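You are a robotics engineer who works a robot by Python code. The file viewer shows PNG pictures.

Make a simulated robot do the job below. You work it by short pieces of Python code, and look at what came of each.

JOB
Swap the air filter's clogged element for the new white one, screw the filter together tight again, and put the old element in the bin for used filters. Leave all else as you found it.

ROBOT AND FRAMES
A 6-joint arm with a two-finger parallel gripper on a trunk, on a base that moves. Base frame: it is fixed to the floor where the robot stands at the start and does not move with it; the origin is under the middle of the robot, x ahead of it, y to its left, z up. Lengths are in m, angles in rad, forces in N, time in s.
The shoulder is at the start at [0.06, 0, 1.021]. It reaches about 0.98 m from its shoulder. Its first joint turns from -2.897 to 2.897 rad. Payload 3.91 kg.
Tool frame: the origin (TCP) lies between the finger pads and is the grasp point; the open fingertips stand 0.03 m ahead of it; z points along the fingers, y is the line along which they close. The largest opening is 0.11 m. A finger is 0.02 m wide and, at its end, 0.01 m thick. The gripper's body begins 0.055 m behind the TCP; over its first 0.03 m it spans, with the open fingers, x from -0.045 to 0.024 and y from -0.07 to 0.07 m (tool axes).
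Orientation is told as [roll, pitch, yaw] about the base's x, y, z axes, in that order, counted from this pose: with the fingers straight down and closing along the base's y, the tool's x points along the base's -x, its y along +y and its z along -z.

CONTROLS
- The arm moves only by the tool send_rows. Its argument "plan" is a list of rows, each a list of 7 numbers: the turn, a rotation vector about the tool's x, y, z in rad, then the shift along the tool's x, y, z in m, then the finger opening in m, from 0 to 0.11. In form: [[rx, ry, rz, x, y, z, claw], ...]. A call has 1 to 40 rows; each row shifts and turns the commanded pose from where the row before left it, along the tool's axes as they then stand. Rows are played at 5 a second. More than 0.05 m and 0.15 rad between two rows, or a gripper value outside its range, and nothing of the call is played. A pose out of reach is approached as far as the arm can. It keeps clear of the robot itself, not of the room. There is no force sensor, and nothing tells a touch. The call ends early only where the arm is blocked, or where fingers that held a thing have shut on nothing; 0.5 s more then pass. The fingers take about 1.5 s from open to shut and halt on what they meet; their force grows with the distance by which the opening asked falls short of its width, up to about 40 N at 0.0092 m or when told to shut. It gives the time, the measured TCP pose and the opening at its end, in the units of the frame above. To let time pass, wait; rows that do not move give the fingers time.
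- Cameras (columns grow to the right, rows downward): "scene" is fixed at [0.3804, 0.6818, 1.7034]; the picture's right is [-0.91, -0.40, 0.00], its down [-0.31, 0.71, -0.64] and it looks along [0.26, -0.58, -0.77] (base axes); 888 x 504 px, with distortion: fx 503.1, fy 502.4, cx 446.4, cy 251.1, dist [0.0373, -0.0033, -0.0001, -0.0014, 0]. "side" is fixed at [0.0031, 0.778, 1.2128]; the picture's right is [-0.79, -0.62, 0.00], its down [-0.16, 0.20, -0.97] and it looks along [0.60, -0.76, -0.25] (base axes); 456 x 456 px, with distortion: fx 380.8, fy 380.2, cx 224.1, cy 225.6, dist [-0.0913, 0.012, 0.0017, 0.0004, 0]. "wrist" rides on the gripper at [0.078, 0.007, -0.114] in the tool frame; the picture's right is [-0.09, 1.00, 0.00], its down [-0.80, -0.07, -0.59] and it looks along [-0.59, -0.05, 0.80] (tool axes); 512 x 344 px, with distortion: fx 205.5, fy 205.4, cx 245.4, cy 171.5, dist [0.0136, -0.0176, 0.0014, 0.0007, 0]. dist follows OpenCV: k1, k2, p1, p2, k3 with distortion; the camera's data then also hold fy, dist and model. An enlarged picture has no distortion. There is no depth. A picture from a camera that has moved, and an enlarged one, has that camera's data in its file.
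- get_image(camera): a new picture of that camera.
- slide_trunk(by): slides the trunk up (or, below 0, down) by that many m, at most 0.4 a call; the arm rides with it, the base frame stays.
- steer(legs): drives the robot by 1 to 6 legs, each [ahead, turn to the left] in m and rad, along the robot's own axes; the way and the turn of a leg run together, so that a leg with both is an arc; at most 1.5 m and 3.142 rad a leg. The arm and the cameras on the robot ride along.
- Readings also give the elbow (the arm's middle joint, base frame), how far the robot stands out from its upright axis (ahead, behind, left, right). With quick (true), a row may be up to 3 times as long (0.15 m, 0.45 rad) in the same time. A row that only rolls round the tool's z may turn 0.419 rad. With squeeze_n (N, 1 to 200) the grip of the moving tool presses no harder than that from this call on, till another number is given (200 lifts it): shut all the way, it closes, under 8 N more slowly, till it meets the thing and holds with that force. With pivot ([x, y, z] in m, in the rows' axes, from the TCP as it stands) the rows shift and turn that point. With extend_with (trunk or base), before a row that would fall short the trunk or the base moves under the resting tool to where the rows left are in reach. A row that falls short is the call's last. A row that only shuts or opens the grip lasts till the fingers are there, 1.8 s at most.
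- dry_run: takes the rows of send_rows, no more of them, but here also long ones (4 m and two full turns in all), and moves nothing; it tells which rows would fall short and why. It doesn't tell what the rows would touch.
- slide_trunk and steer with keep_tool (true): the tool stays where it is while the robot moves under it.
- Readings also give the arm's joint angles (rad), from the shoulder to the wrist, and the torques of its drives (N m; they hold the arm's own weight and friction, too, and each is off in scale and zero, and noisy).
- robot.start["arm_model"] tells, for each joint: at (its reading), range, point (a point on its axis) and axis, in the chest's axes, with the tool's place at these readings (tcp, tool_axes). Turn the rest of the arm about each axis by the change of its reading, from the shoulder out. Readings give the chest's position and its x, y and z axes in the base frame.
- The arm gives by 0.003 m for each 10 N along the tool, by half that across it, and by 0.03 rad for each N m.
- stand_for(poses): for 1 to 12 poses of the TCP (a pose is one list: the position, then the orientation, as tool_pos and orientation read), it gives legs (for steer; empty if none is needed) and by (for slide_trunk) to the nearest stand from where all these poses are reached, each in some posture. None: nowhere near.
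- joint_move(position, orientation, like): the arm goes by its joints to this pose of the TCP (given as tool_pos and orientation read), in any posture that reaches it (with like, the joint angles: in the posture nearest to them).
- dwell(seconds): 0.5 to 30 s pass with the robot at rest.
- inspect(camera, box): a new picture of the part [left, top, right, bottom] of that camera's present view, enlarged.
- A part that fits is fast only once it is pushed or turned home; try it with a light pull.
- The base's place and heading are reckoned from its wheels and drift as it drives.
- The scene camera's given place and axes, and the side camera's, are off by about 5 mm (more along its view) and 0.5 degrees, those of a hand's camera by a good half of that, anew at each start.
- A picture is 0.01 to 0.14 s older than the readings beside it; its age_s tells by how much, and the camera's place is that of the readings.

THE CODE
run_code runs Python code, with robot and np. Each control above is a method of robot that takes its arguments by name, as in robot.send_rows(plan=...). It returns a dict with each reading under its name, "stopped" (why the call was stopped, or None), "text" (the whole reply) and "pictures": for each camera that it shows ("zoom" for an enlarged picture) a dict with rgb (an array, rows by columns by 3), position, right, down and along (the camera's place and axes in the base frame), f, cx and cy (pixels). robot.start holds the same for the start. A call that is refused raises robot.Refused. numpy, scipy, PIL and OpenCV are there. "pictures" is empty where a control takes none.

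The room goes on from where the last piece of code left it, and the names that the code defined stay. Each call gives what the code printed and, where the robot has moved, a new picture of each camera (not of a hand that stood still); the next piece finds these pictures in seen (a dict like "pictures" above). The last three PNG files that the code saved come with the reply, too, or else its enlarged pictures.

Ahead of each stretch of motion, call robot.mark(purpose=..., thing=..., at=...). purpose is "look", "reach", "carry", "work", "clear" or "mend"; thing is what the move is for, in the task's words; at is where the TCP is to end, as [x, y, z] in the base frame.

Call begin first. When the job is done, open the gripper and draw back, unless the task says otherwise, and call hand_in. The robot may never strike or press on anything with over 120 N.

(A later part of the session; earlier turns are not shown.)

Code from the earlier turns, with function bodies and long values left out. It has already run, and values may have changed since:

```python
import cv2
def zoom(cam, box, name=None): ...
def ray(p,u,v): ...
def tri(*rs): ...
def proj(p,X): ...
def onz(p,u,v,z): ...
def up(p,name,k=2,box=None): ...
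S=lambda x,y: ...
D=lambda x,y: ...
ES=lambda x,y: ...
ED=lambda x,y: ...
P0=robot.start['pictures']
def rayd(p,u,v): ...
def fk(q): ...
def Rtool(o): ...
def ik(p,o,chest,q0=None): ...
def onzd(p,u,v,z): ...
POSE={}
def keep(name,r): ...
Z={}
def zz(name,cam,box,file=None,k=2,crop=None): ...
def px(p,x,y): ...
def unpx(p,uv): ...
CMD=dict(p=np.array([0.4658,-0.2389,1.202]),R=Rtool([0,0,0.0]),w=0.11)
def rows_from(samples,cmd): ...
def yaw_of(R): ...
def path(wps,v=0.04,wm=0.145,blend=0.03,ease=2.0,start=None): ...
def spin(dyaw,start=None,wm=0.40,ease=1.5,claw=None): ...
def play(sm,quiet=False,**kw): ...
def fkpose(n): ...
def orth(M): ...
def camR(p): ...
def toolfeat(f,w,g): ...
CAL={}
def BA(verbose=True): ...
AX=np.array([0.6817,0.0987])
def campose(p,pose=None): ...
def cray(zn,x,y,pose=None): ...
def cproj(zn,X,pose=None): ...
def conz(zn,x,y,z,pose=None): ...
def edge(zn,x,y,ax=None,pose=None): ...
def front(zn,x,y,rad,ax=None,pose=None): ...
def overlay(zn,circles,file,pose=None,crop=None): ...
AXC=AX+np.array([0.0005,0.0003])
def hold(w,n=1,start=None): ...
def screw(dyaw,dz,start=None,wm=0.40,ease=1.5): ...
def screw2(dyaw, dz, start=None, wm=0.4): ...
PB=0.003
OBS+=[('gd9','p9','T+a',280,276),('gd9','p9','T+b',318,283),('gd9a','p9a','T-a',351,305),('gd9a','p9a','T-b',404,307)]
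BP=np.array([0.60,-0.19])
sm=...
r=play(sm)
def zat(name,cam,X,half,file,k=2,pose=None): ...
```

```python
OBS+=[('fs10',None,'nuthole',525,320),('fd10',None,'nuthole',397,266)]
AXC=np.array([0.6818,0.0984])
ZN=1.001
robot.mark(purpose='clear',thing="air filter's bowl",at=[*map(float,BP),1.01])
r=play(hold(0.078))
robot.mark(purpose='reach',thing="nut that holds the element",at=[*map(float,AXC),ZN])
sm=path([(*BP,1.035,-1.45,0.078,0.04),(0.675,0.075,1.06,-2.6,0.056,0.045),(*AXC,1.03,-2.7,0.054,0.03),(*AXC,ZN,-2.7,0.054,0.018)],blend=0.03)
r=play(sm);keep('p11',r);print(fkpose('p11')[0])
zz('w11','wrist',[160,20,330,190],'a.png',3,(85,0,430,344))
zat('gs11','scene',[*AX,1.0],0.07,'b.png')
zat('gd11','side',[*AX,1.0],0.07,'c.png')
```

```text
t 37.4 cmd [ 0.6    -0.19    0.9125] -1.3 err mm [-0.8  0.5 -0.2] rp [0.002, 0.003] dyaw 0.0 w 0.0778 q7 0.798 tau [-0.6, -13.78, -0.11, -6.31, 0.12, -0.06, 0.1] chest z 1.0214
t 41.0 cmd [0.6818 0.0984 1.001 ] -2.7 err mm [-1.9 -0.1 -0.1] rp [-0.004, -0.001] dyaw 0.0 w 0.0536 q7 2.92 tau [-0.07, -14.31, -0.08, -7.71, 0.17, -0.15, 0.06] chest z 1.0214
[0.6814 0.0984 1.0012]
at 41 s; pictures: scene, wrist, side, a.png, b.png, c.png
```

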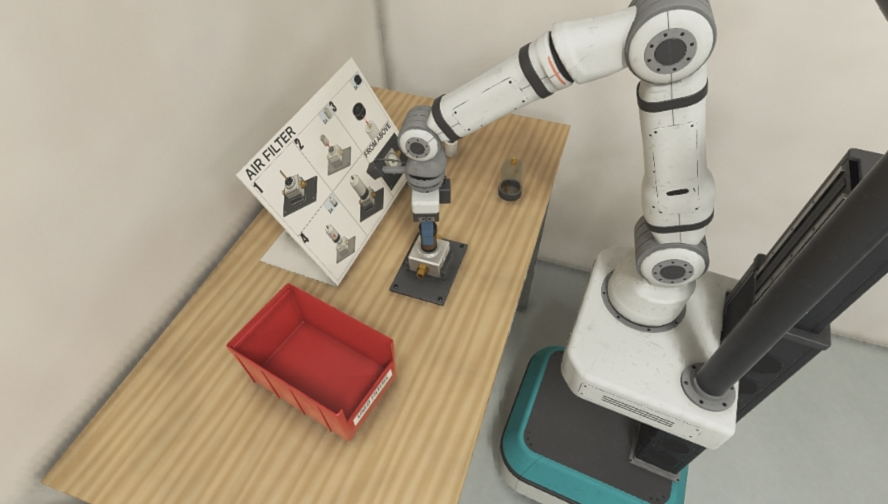

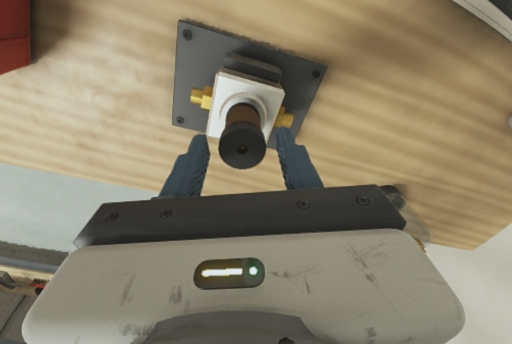

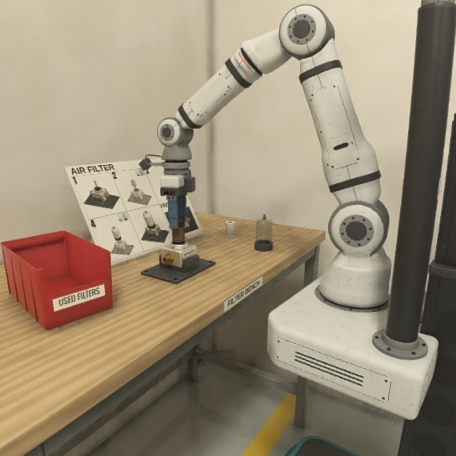

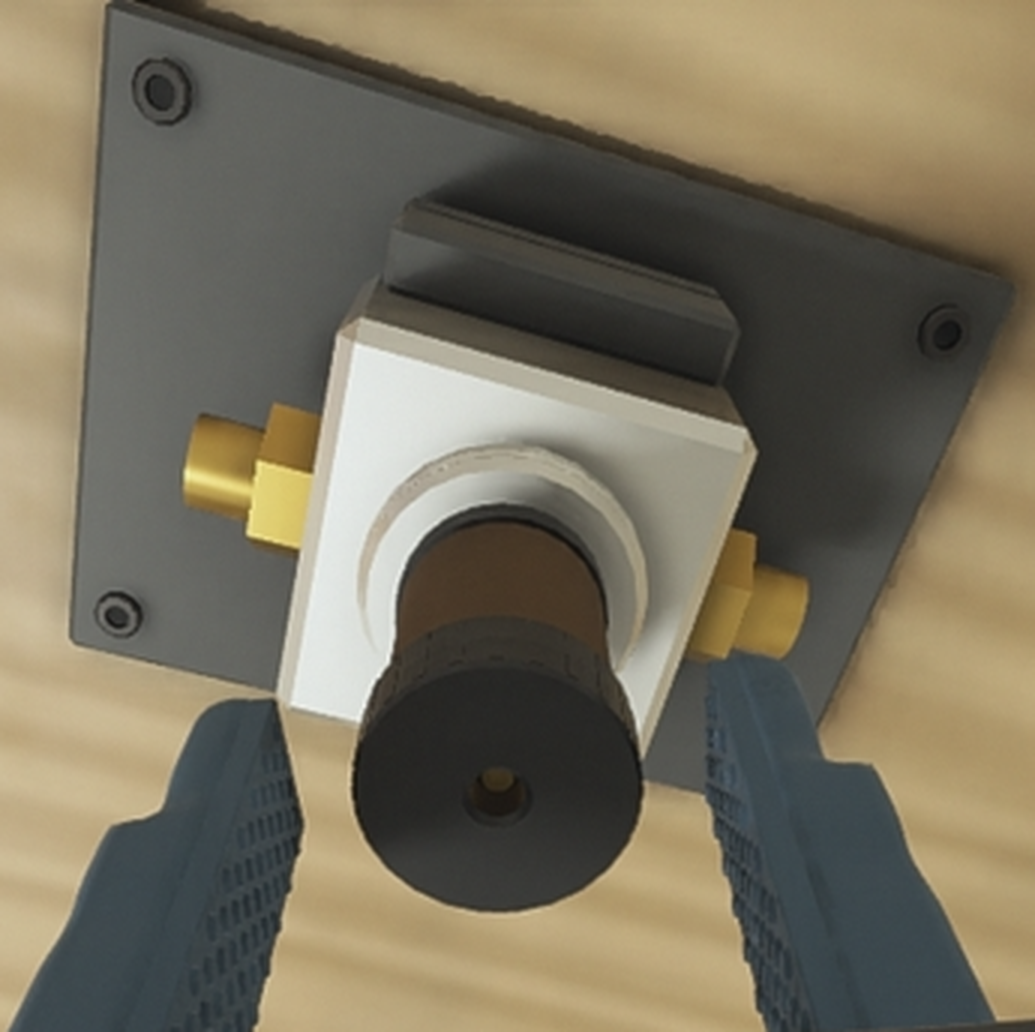

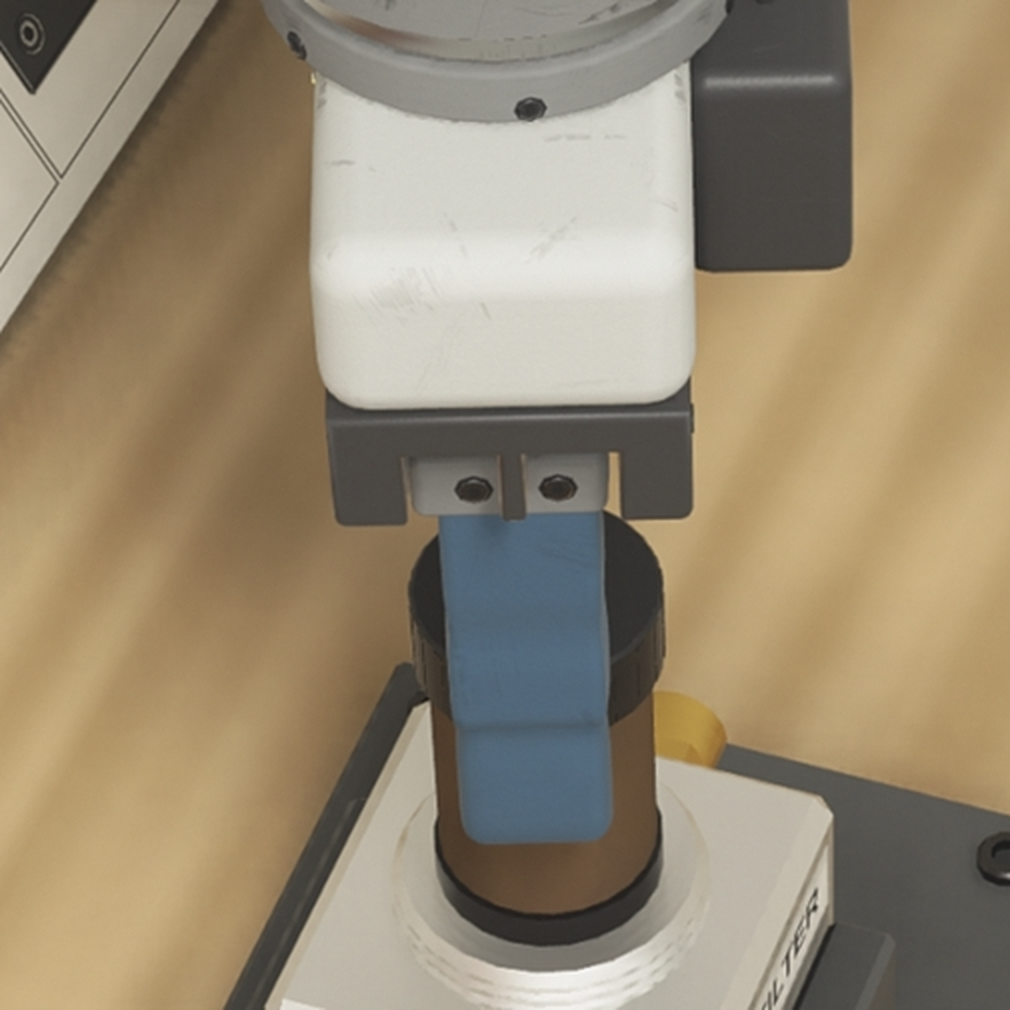

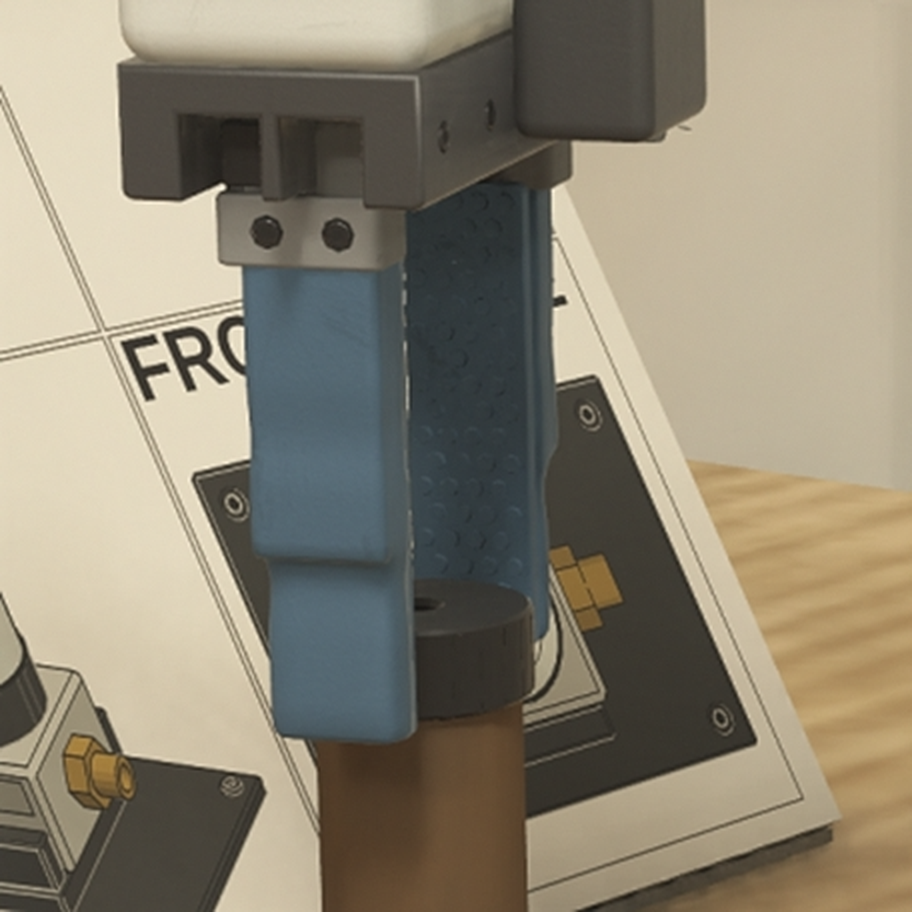

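```python
OBS+=[('w11','p11','screwL',161,92),('w11','p11','screwB',945,333),('w11','p11','screwF',117,615),('w11','p11','nuthole',497,793),('w11','p11','C+-',277,697),('w11','p11','C--',304,823),
('gs11','p11','T-a',473,489),('gs11','p11','T-b',558,487),('gd11','p11','T-a',266,231),('gd11','p11','T-b',338,234)]
BA()
a,R=CAL['P']['p11'];off=R.T@(CAL['F']['nuthole']-a);print('nut top in tool',off)
if np.linalg.norm(off[:2])<0.001:
    robot.mark(purpose='work',thing="nut that holds the element",at=[*map(float,AXC),ZN+0.002])
    sm=hold(0.0);sm+=spin(0.05,start=sm[-1],wm=0.04)
    r=play(sm);keep('p12a',r);print(fkpose('p12a')[0])
    r=play(screw(5.79,0.002));keep('p12',r);print(fkpose('p12')[0])
    zz('w12','wrist',[160,20,330,190],'a.png',3,(85,0,430,344))
    zat('gd12','side',[*AX,1.0],0.07,'c.png')
```

```text
w6 screwR [-0.2  3.9] mm [-0.06  1.11]
cost 39.08938010851411 151
[[-0.006   0.0087  0.0085  0.0008 -0.0062  0.0008]
 [ 0.0007 -0.0038 -0.0015 -0.0062 -0.0038 -0.0049]
 [ 0.0002  0.0022 -0.0022 -0.0033  0.0022  0.003 ]]
g [ 0.0055  0.0165 -0.0483  0.0097  0.0301  0.0007]
corner [0.6467 0.1275 0.9129] [0.0003 0.0003 0.0006]
new [ 0.793  -0.2717  0.8901] [0.0005 0.001  0.0009]
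nipple [0.6814 0.0987 1.0248] [0.0002 0.0002 0.0006]
nuthole [0.6815 0.0987 0.9835] [0.0002 0.0002 0.0005]
port [0.6767 0.1547 0.8929] [0.0004 0.0004 0.0007]
screwB [0.7366 0.0293 0.8598] [0.0003 0.0003 0.0006]
screwF [0.6263 0.1678 0.8598] [0.0003 0.0003 0.0006]
screwL [0.7236 0.1764 0.8599] [0.0003 0.0003 0.0006]
screwR [0.6394 0.0206 0.8598] [0.0003 0.0002 0.0006]
plate centre [0.6815 0.0985 0.8598]
p0 [ 0.2758 -0.2377  1.2016] [-0.0001  0.0013 -0.0002  0.0007 -0.      0.0012]
p1 [ 0.466  -0.238   1.2016] [ 0.0002 -0.      0.0001 -0.0004  0.0001 -0.0003]
p11 [0.6815 0.0987 1.0011] [ 0.0001  0.0002 -0.0001 -0.0004  0.0001 -0.0003]
p2 [0.679  0.0956 1.0661] [-0.0006 -0.0001 -0.0001  0.0011 -0.0005  0.0011]
p3 [0.6807 0.0996 0.9772] [-0.0005  0.     -0.0001 -0.0009  0.0004 -0.    ]
p5 [0.6816 0.0987 0.9776] [-0.0001 -0.0001 -0.     -0.0001 -0.     -0.0001]
p6 [0.6817 0.0987 0.9797] [ 0.0004 -0.0002 -0.0001 -0.0001  0.0004 -0.0009]
p9 [0.6823 0.0994 0.9876] [ 0.0004  0.0003  0.0005  0.      0.0001 -0.0001]
p9a [0.6823 0.0994 0.9837] [-0.0001 -0.0001 -0.      0.     -0.      0.0001]
nut top in tool [ 0.     -0.      0.0176]
t 42.7 cmd [0.6818 0.0984 1.001 ] -2.65 err mm [-1.8 -0.1 -0.3] rp [-0.002, -0.002] dyaw -0.003 w 0.035 q7 2.875 tau [0.01, -14.55, -0.09, -7.94, 0.06, 0.5, 0.02] chest z 1.0214
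[0.681  0.0983 1.0006]
t 46.2 cmd [0.6818 0.0984 1.003 ] 3.14 err mm [-1.2 -2.  -1.9] rp [-0.007, 0.002] dyaw 0.001 w 0.035 q7 -2.923 tau [-1.51, -15.09, -0.24, -8.32, 0.44, 0.34, 0.13] chest z 1.0214
[0.6814 0.0991 1.0023]
at 46 s; pictures: scene, wrist, side, a.png, c.png
```

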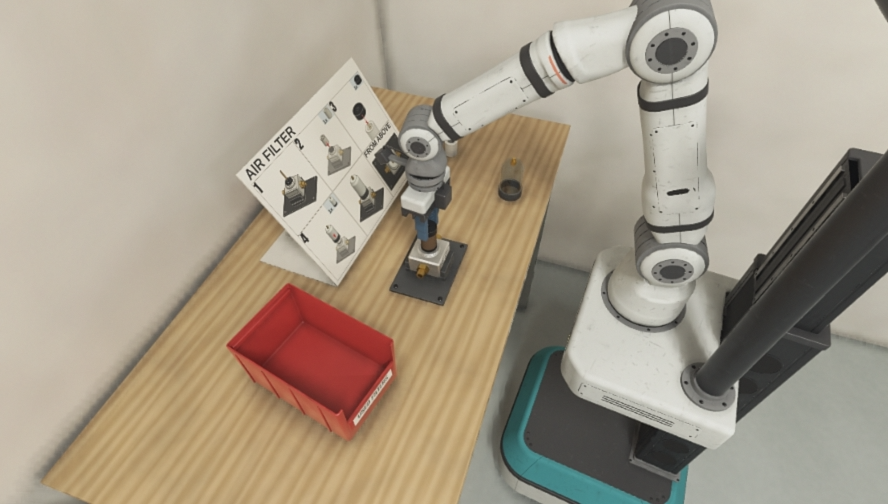

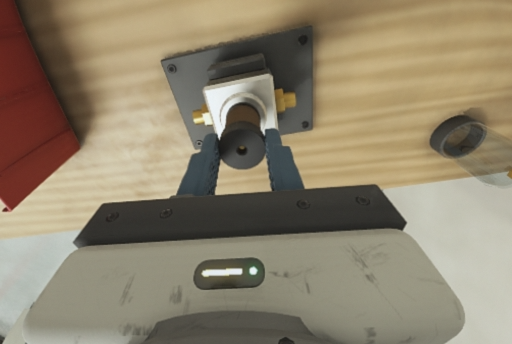

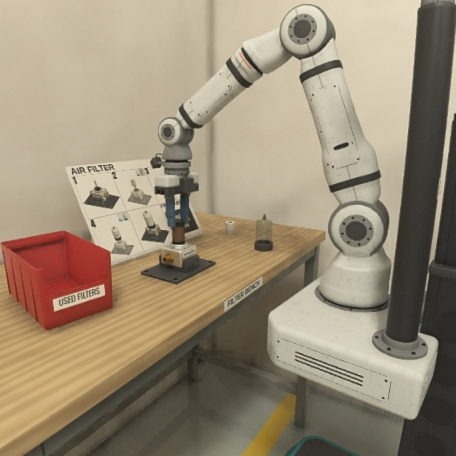

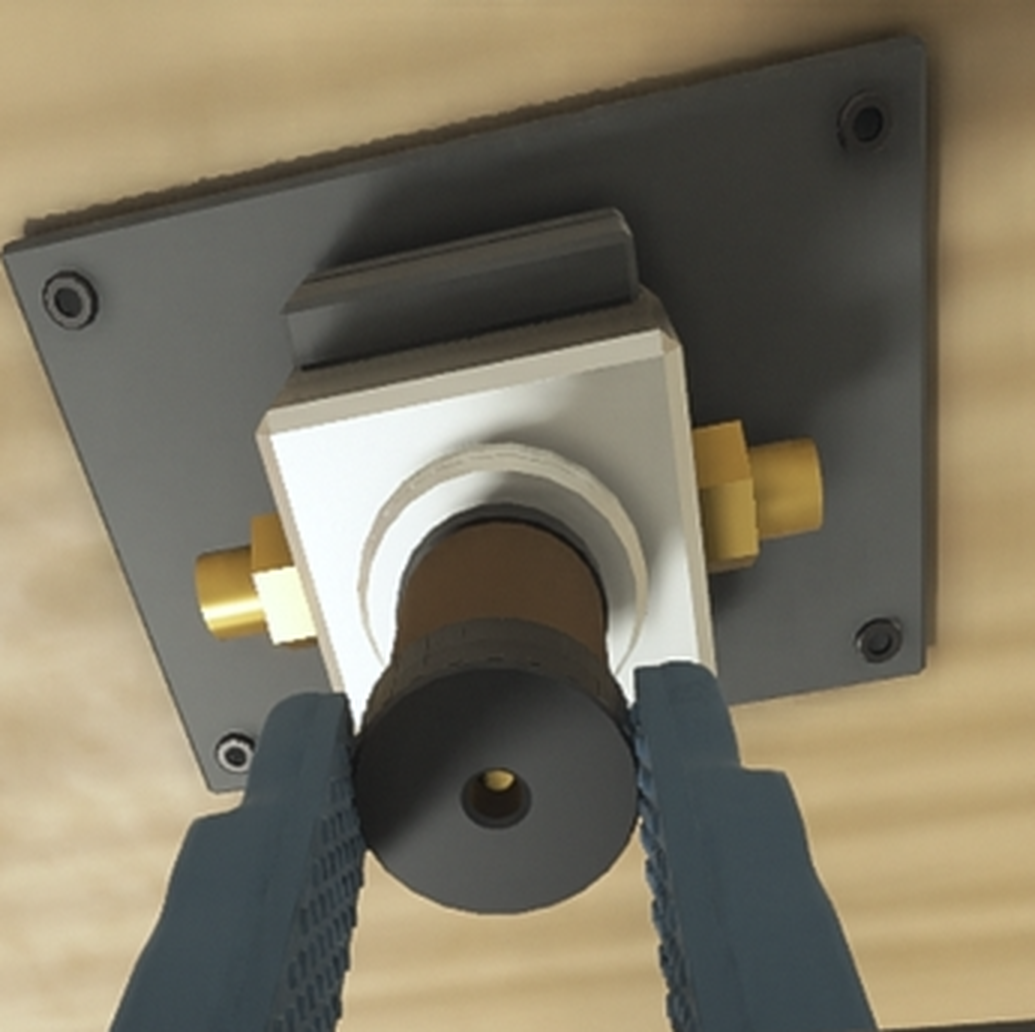

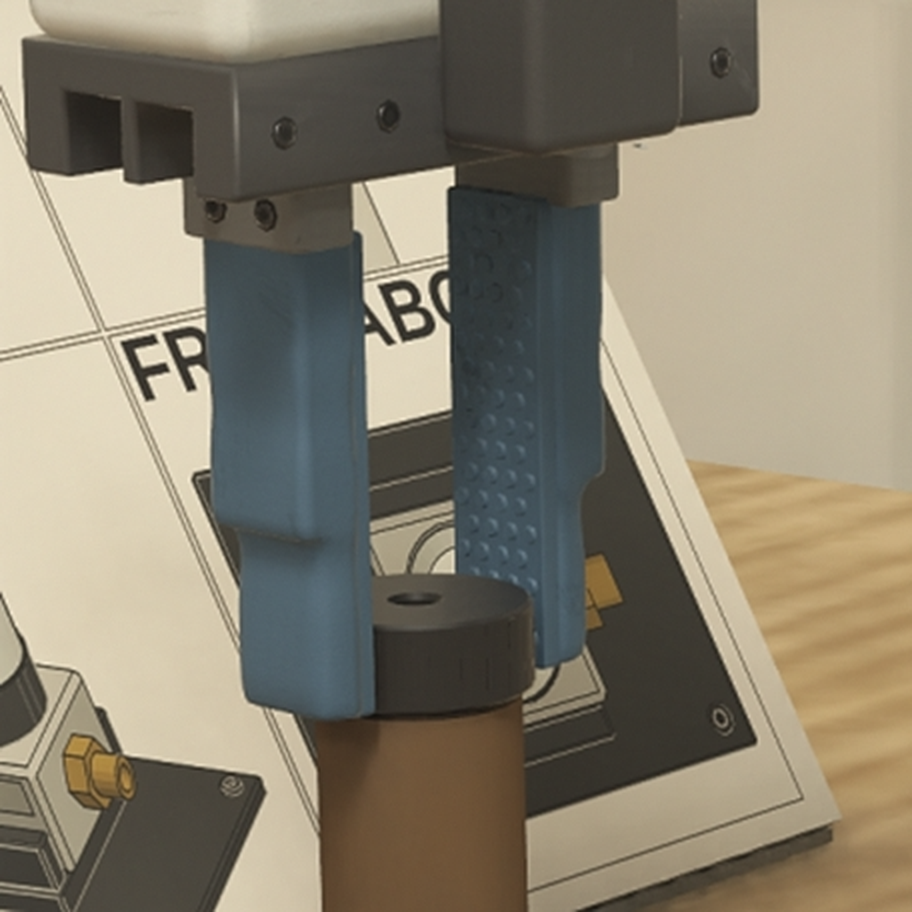

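```python
PN=0.001;nut_ang=5.84
OBS+=[('w12','p12','screwL',69,301),('w12','p12','screwB',866,123),('w12','p12','screwF',235,753),('w12','p12','screwR',879,641)]
def nut_off_stroke(tag,ang=5.84):
    global nut_ang
    z0=ZN+PN*nut_ang/2/np.pi
    sm=hold(0.048);sm+=screw(-2.7-CMD['yaw'],z0-CMD['p'][2],start=sm[-1]);sm+=hold(0.0,start=sm[-1])
    sm+=screw(ang,PN*ang/2/np.pi+0.002,start=sm[-1])
    r=play(sm);nut_ang+=ang;keep('p'+tag,r);print(fkpose('p'+tag)[0],'turns',nut_ang/2/np.pi)
    zat('gd'+tag,'side',[*AX,1.0],0.07,'c.png')
nut_off_stroke('13')
```

```text
t 55.1 cmd [0.6818 0.0984 1.0049] 3.14 err mm [-1.2 -1.9 -3.8] rp [-0.001, -0.002] dyaw 0.004 w 0.0348 q7 -2.922 tau [-2.12, -17.88, -0.11, -10.59, 0.56, 0.01, 0.11] chest z 1.0214
[0.6812 0.0987 1.0021] turns 1.8589297353133376
at 55 s; pictures: scene, wrist, side, c.png
```

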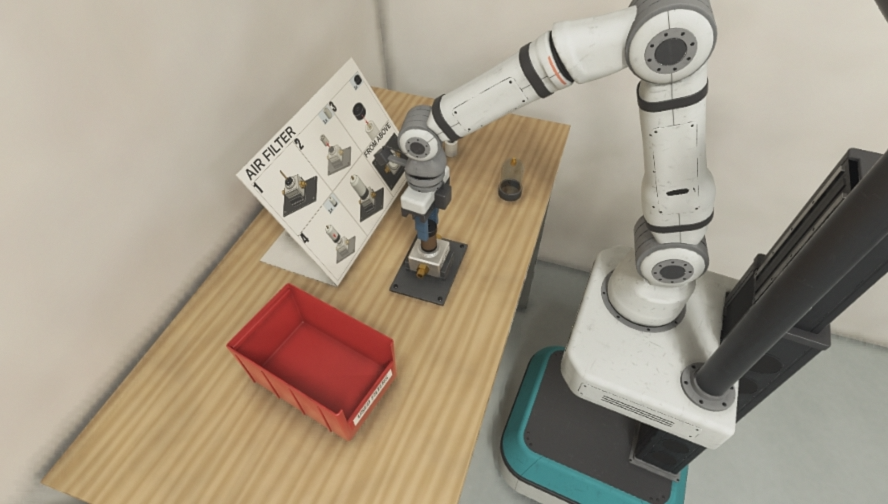

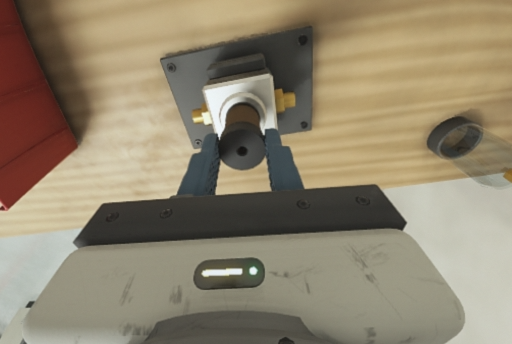

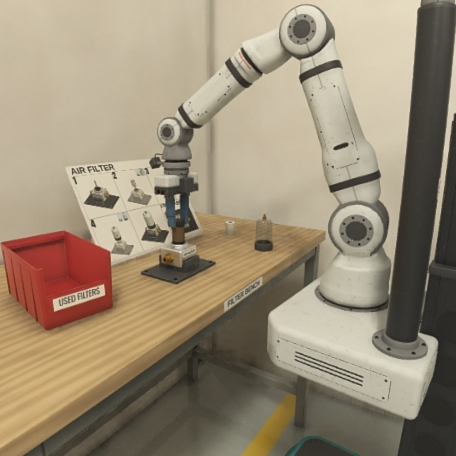

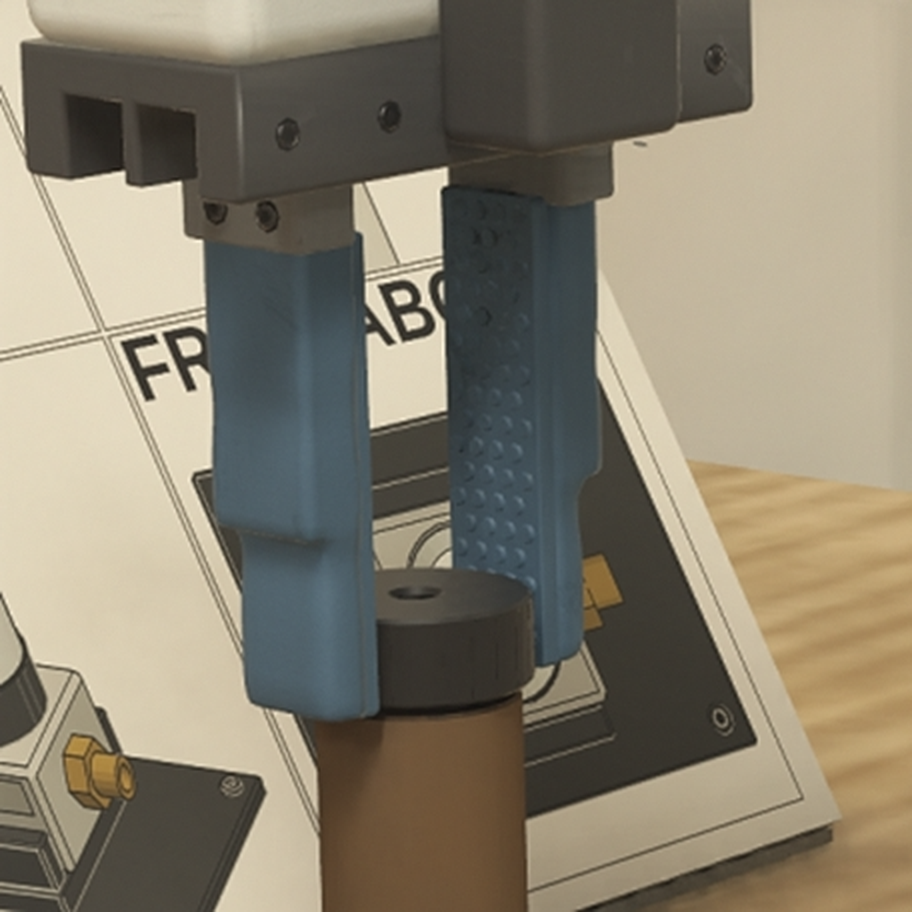

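```python
ZN+=0.0007
nut_off_stroke('14',2.7)
```

```text
t 62.3 cmd [0.6818 0.0984 1.006 ] 0.0 err mm [-1.   0.  -4.2] rp [-0.001, -0.002] dyaw 0.006 w 0.0348 q7 0.223 tau [-1.84, -17.46, 0.03, -9.36, 0.36, 0.36, 0.1] chest z 1.0217
[0.6811 0.0987 1.0035] turns 2.2886480816614547
at 62 s; pictures: scene, wrist, side, c.png
```

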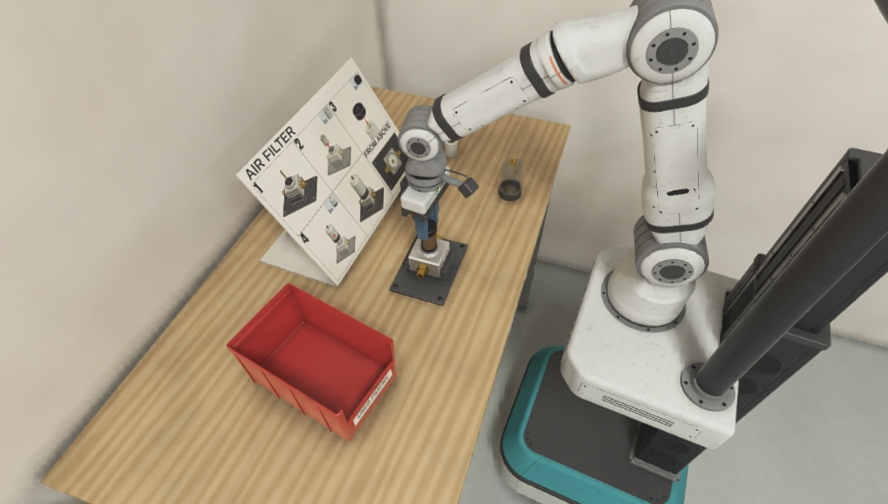

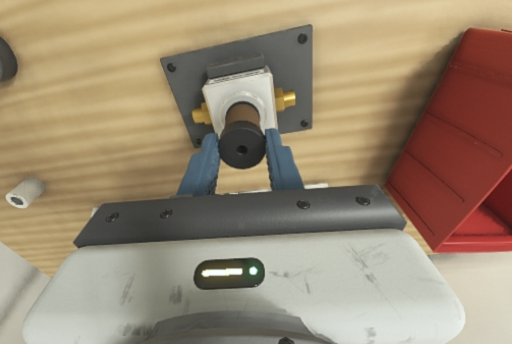

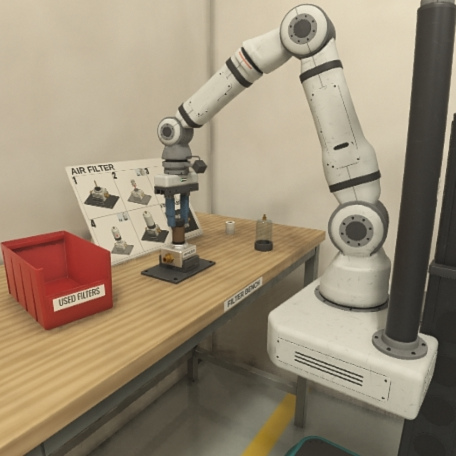

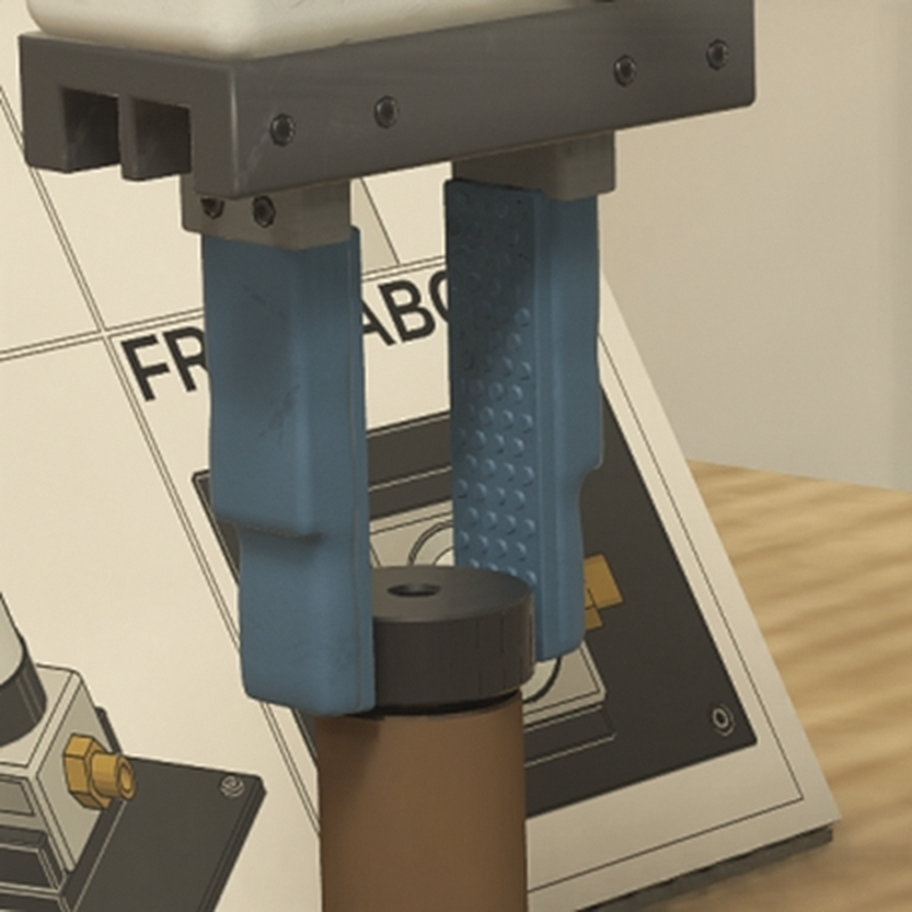

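```python
r=play(screw(3.14,0.0005));nut_ang+=3.14;keep('p15',r);print(fkpose('p15')[0],nut_ang/2/np.pi)
zat('gd15','side',[*AX,1.0],0.07,'c.png')
```

```text
t 64.7 cmd [0.6818 0.0984 1.0065] 3.14 err mm [-1.5 -0.1 -4.2] rp [-0.004, -0.002] dyaw -0.001 w 0.0348 q7 -2.92 tau [-0.51, -17.52, -0.2, -11.82, -0.03, -0.22, 0.16] chest z 1.0217
[0.6812 0.0987 1.0039] 2.788394602970006
at 65 s; pictures: scene, wrist, side, c.png
```

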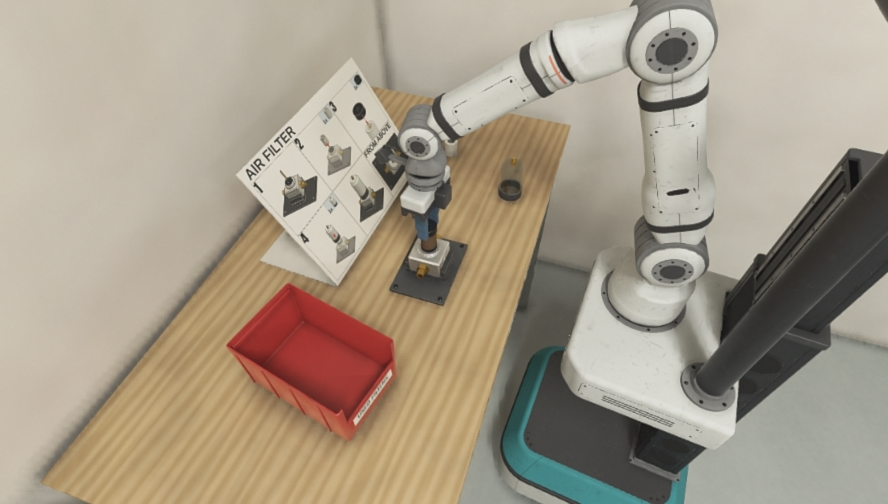

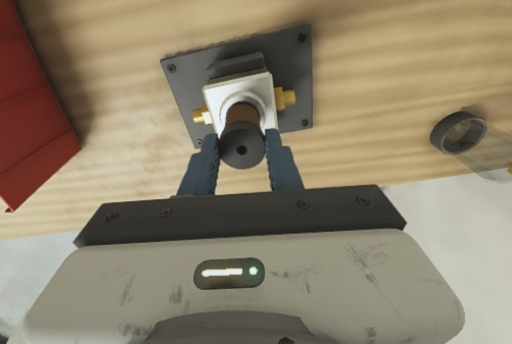

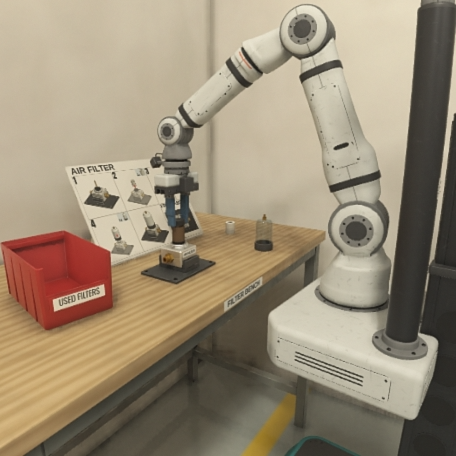

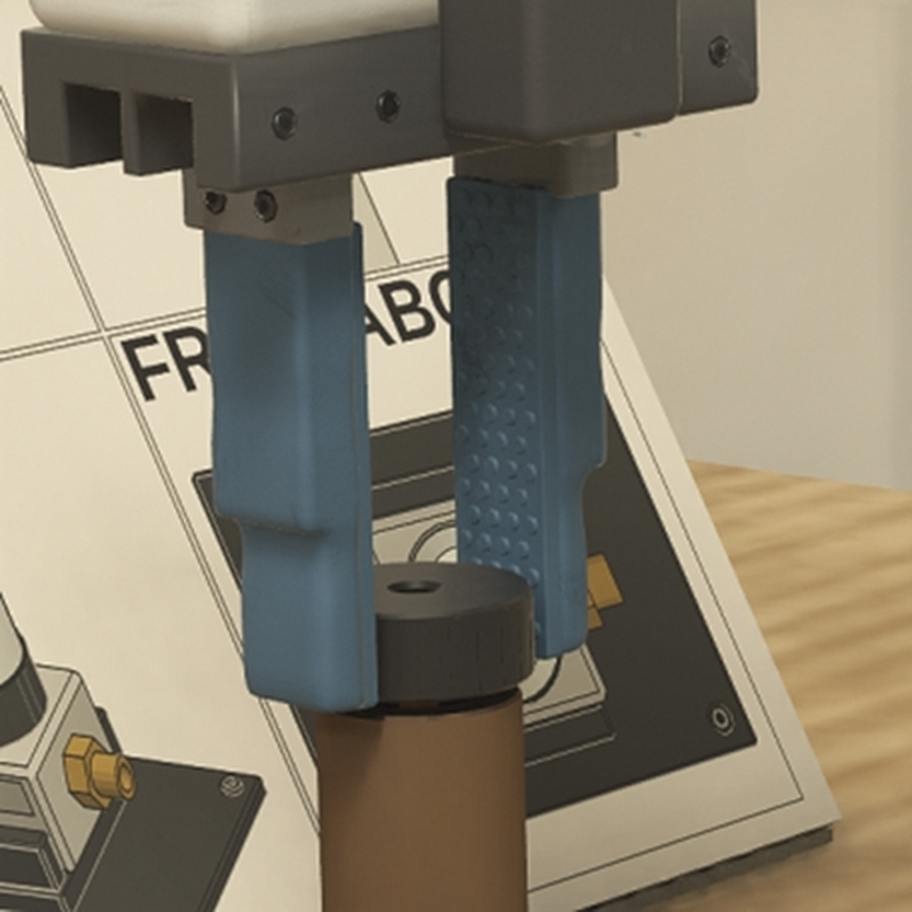

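```python
nut_off_stroke('16',2.7)
if POSE['p16']['tau'][1]<-16.2:
    r=play(screw(3.14,0.0005));nut_ang+=3.14;keep('p17',r);print(fkpose('p17')[0],nut_ang/2/np.pi)
    zat('gd17','side',[*AX,1.0],0.07,'c.png')
```

```text
t 71.7 cmd [0.6818 0.0984 1.0069] 0.0 err mm [-1.3 -1.3 -2.5] rp [0.001, -0.002] dyaw 0.004 w 0.0347 q7 0.223 tau [-1.53, -15.96, -0.08, -10.04, 0.46, -0.11, 0.13] chest z 1.0217
[0.6809 0.0988 1.0055] turns 3.2181129493181237
at 72 s; pictures: scene, wrist, side, c.png
```

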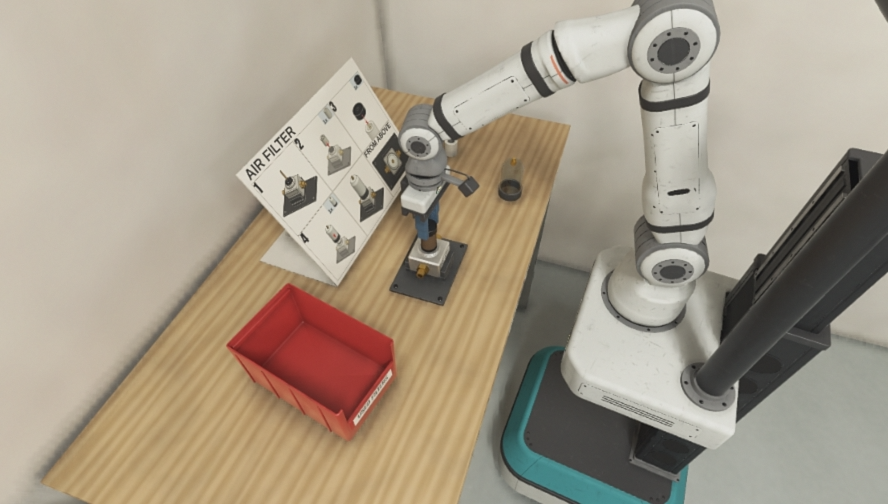

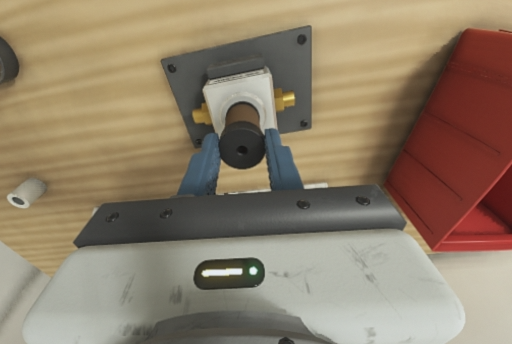

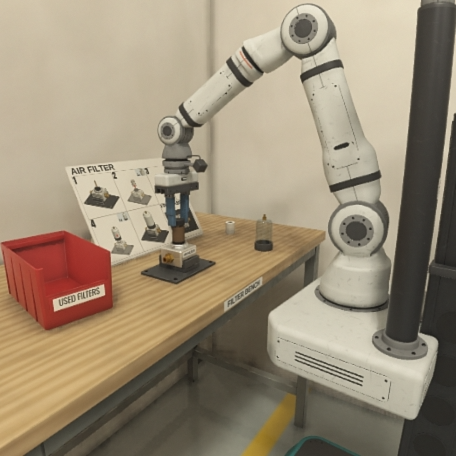

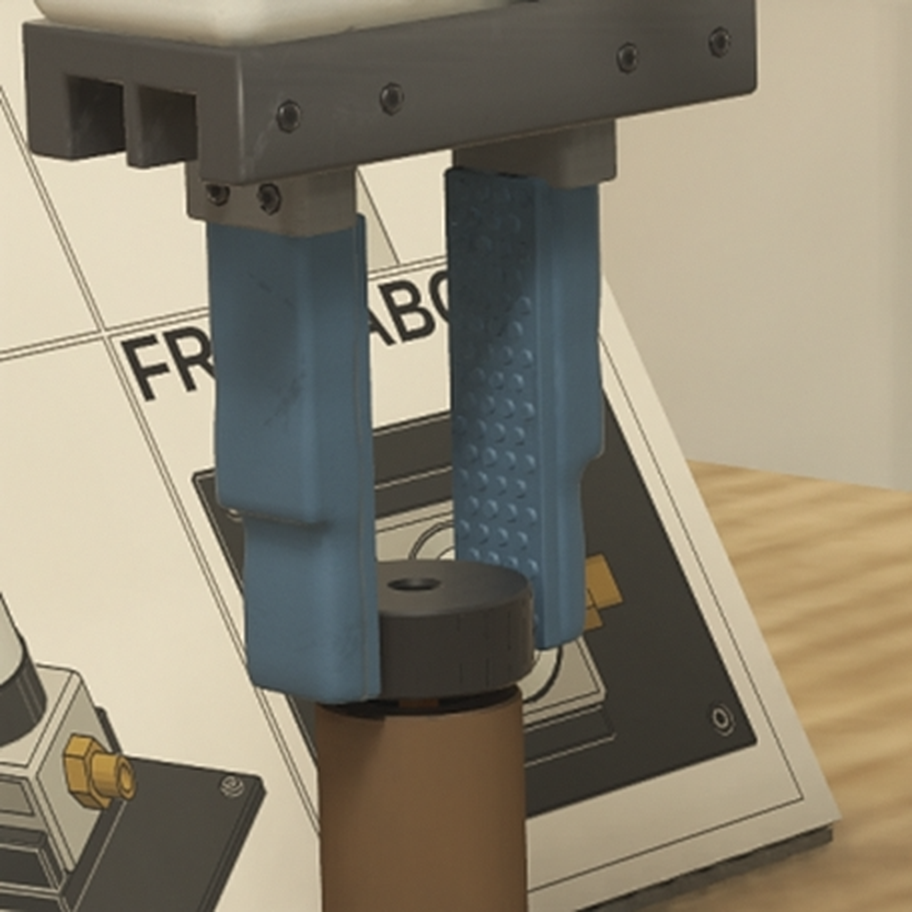

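```python
r=play(screw(3.14,0.001));nut_ang+=3.14;keep('p17',r);print(fkpose('p17')[0],nut_ang/2/np.pi)
zat('gd17','side',[*AX,1.0],0.07,'c.png')
def nutrise(zn):
    g=lambda n: cv2.resize(cv2.cvtColor(Z[n]['rgb'],cv2.COLOR_RGB2GRAY),None,fx=4,fy=4,interpolation=cv2.INTER_CUBIC)
    T=g('gd12')[1170:1222,766:896];I=g(zn)[1060:1260,740:920]
    m=cv2.matchTemplate(I,T,cv2.TM_CCOEFF_NORMED);_,mx,_,l=cv2.minMaxLoc(m)
    return round(0.93+(1170-1060-l[1])/12.7,2),round((740+l[0]-766)/13.1,2),round(mx,2)
print([nutrise(n) for n in('gd12','gd13','gd14','gd15','gd16','gd17')])
```

```text
t 74.1 cmd [0.6818 0.0984 1.0079] 3.14 err mm [-0.8  0.2 -3.1] rp [0.001, 0.0] dyaw 0.005 w 0.0347 q7 -2.918 tau [-2.06, -16.69, -0.29, -9.13, 0.44, 0.2, 0.13] chest z 1.0217
[0.681  0.0987 1.0055] 3.717859470626675
[(0.93, 0.0, 1.0), (1.87, 0.08, 0.98), (2.27, 0.0, 0.99), (2.82, 0.0, 0.99), (3.21, 0.0, 0.99), (3.69, -0.08, 0.99)]
at 74 s; pictures: scene, wrist, side, c.png
```

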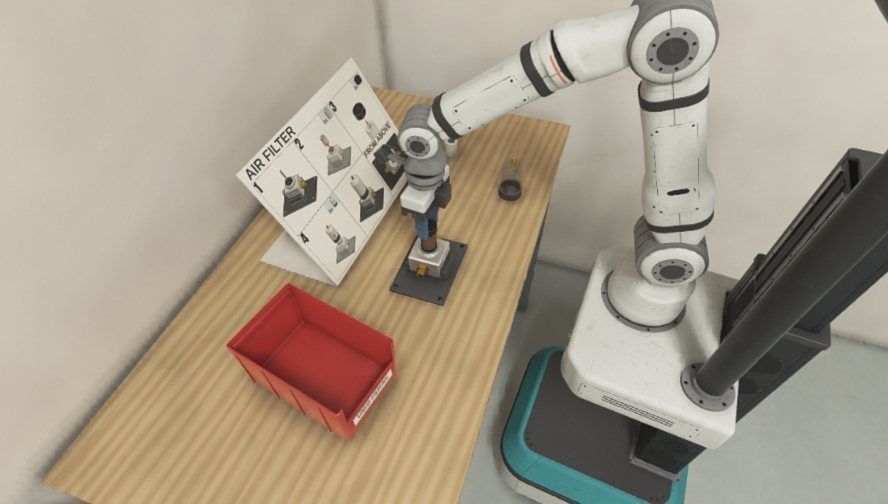

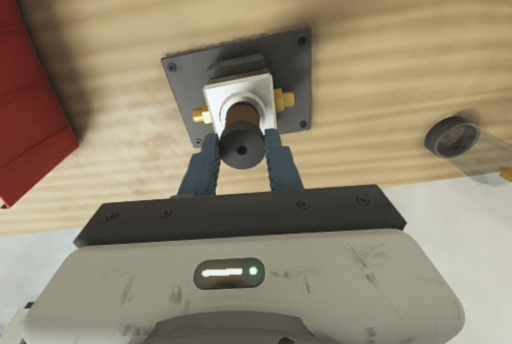

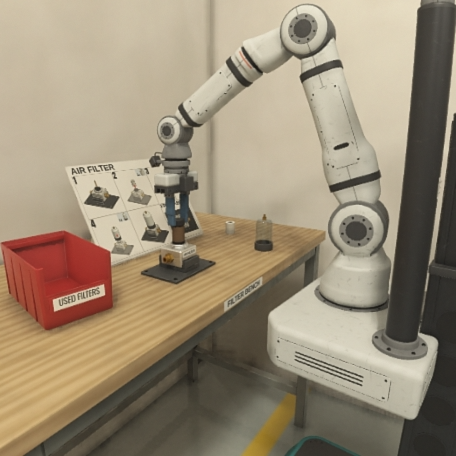

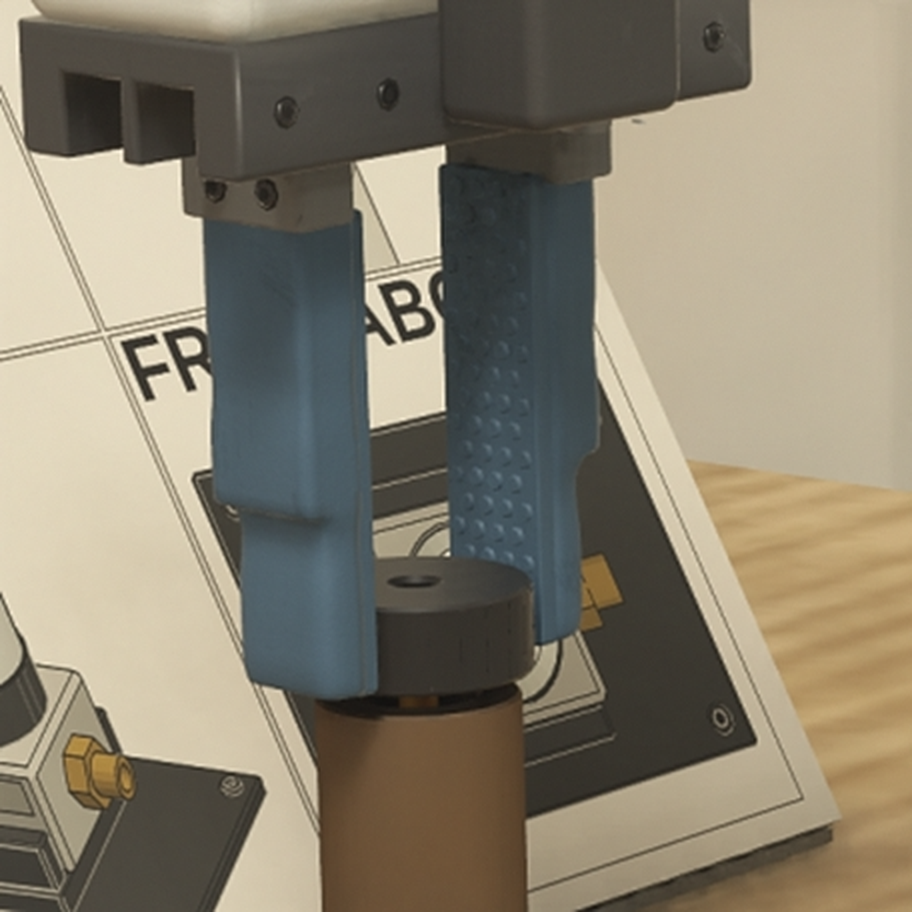

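```python
k=18;free=False
def isfree(zn):
    h=nutrise(zn);print('rise',h,'turns',round(nut_ang/2/np.pi,2));return h[2]<0.85 or abs(h[0]-nut_ang/2/np.pi)>0.25
for it in range(2):
    nut_off_stroke(str(k),2.7)
    if isfree('gd%d'%k): free=True;break
    k+=1
    r=play(screw(3.14,0.001));nut_ang+=3.14;keep('p%d'%k,r);zat('gd%d'%k,'side',[*AX,1.0],0.07,'c.png')
    if isfree('gd%d'%k): free=True;break
    k+=1
print(free,k)
```

```text
t 81.4 cmd [0.6818 0.0984 1.0078] 0.0 err mm [-1.1 -0.2 -2.6] rp [0.001, -0.006] dyaw 0.004 w 0.0349 q7 0.223 tau [-0.28, -13.48, -0.13, -7.95, 0.28, 0.12, 0.07] chest z 1.0217
[0.6813 0.0993 1.0079] turns 4.147577816974793
rise (6.21, 0.08, 0.99) turns 4.15
True 18
at 81 s; pictures: scene, wrist, side, c.png
```

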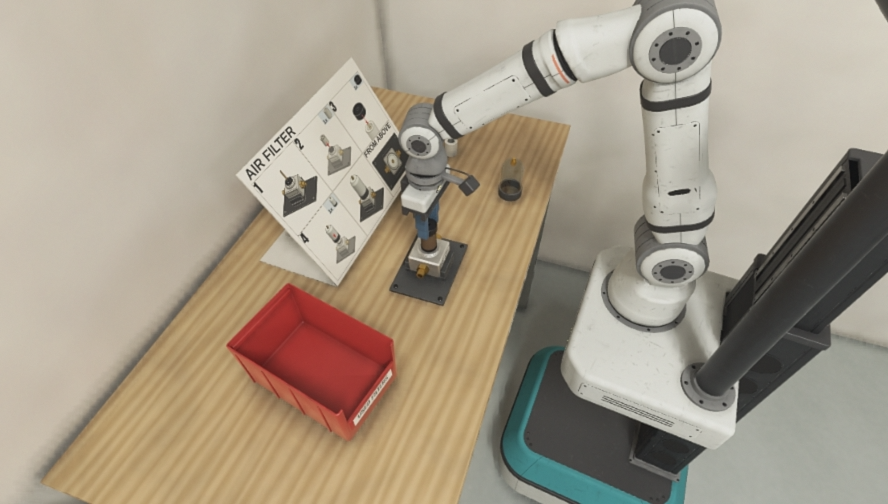

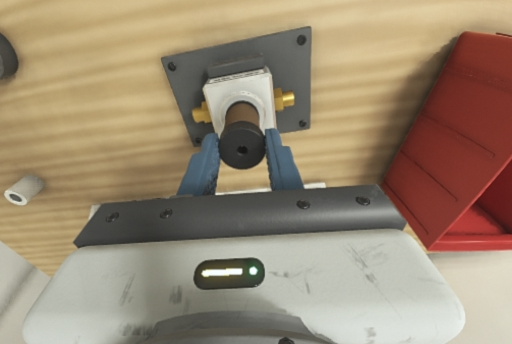

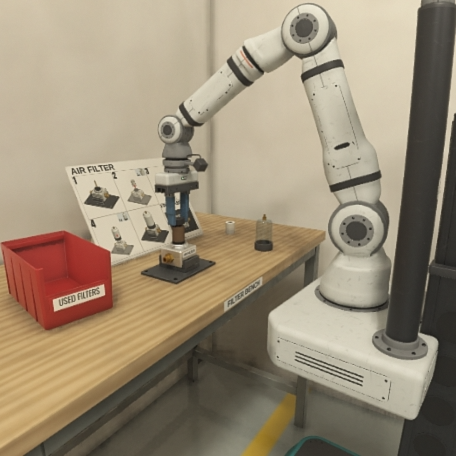

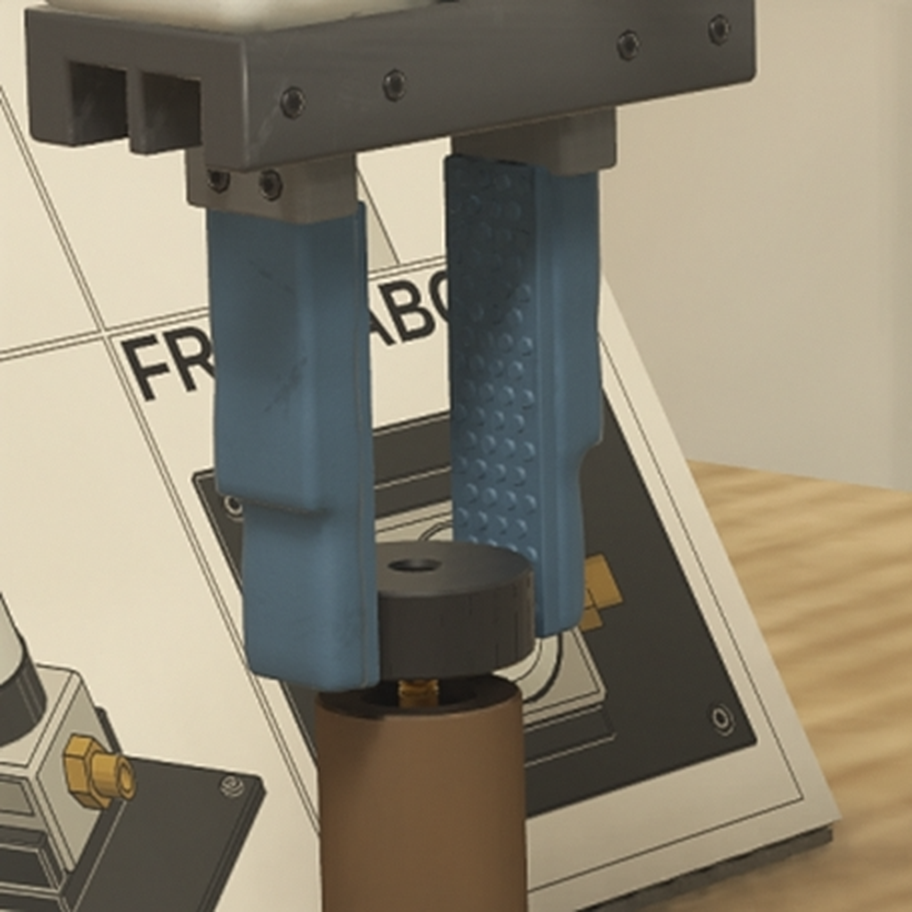

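```python
NP=np.array([0.66,-0.06])
robot.mark(purpose='carry',thing="nut that holds the element",at=[*map(float,NP),0.8822])
sm=path([(*AXC,1.05,0.0,0,0.015),(0.664,-0.035,1.03,0.25,0,0.04),(*NP,0.96,0.35,0,0.04),(*NP,0.895,0.35,0,0.03),(*NP,0.8822,0.35,0,0.008)],blend=0.02)
print(np.array(sm)[:7])
r=play(sm);keep('p19',r);print(fkpose('p19')[0])
zat('gd19','side',[*NP,0.89],0.06,'a.png')
zat('fs19','scene',[*AX,0.95],0.06,'b.png')
zz('bs','scene',[215,270,410,450],'c.png',2,(150,0,740,505))
```

```text
[[ 0.6818  0.0984  1.0113  0.      0.    ]
 [ 0.6818  0.0984  1.0217  0.      0.    ]
 [ 0.6817  0.0978  1.0362  0.0011  0.    ]
 [ 0.6789  0.0765  1.0467  0.0411  0.    ]
 [ 0.674   0.0403  1.0413  0.1089  0.    ]
 [ 0.6692  0.0041  1.0359  0.1767  0.    ]
 [ 0.6645 -0.0309  1.0268  0.2454  0.    ]]
t 84.5 cmd [ 0.66   -0.06    0.8822] 0.35 err mm [-0.2  0.  -1.4] rp [0.001, 0.002] dyaw 0.003 w 0.0349 q7 -0.496 tau [-0.15, -16.3, -0.03, -5.71, 0.12, -0.11, 0.08] chest z 1.0217
[ 0.6595 -0.0597  0.8815]
at 85 s; pictures: scene, wrist, side, a.png, b.png, c.png
```

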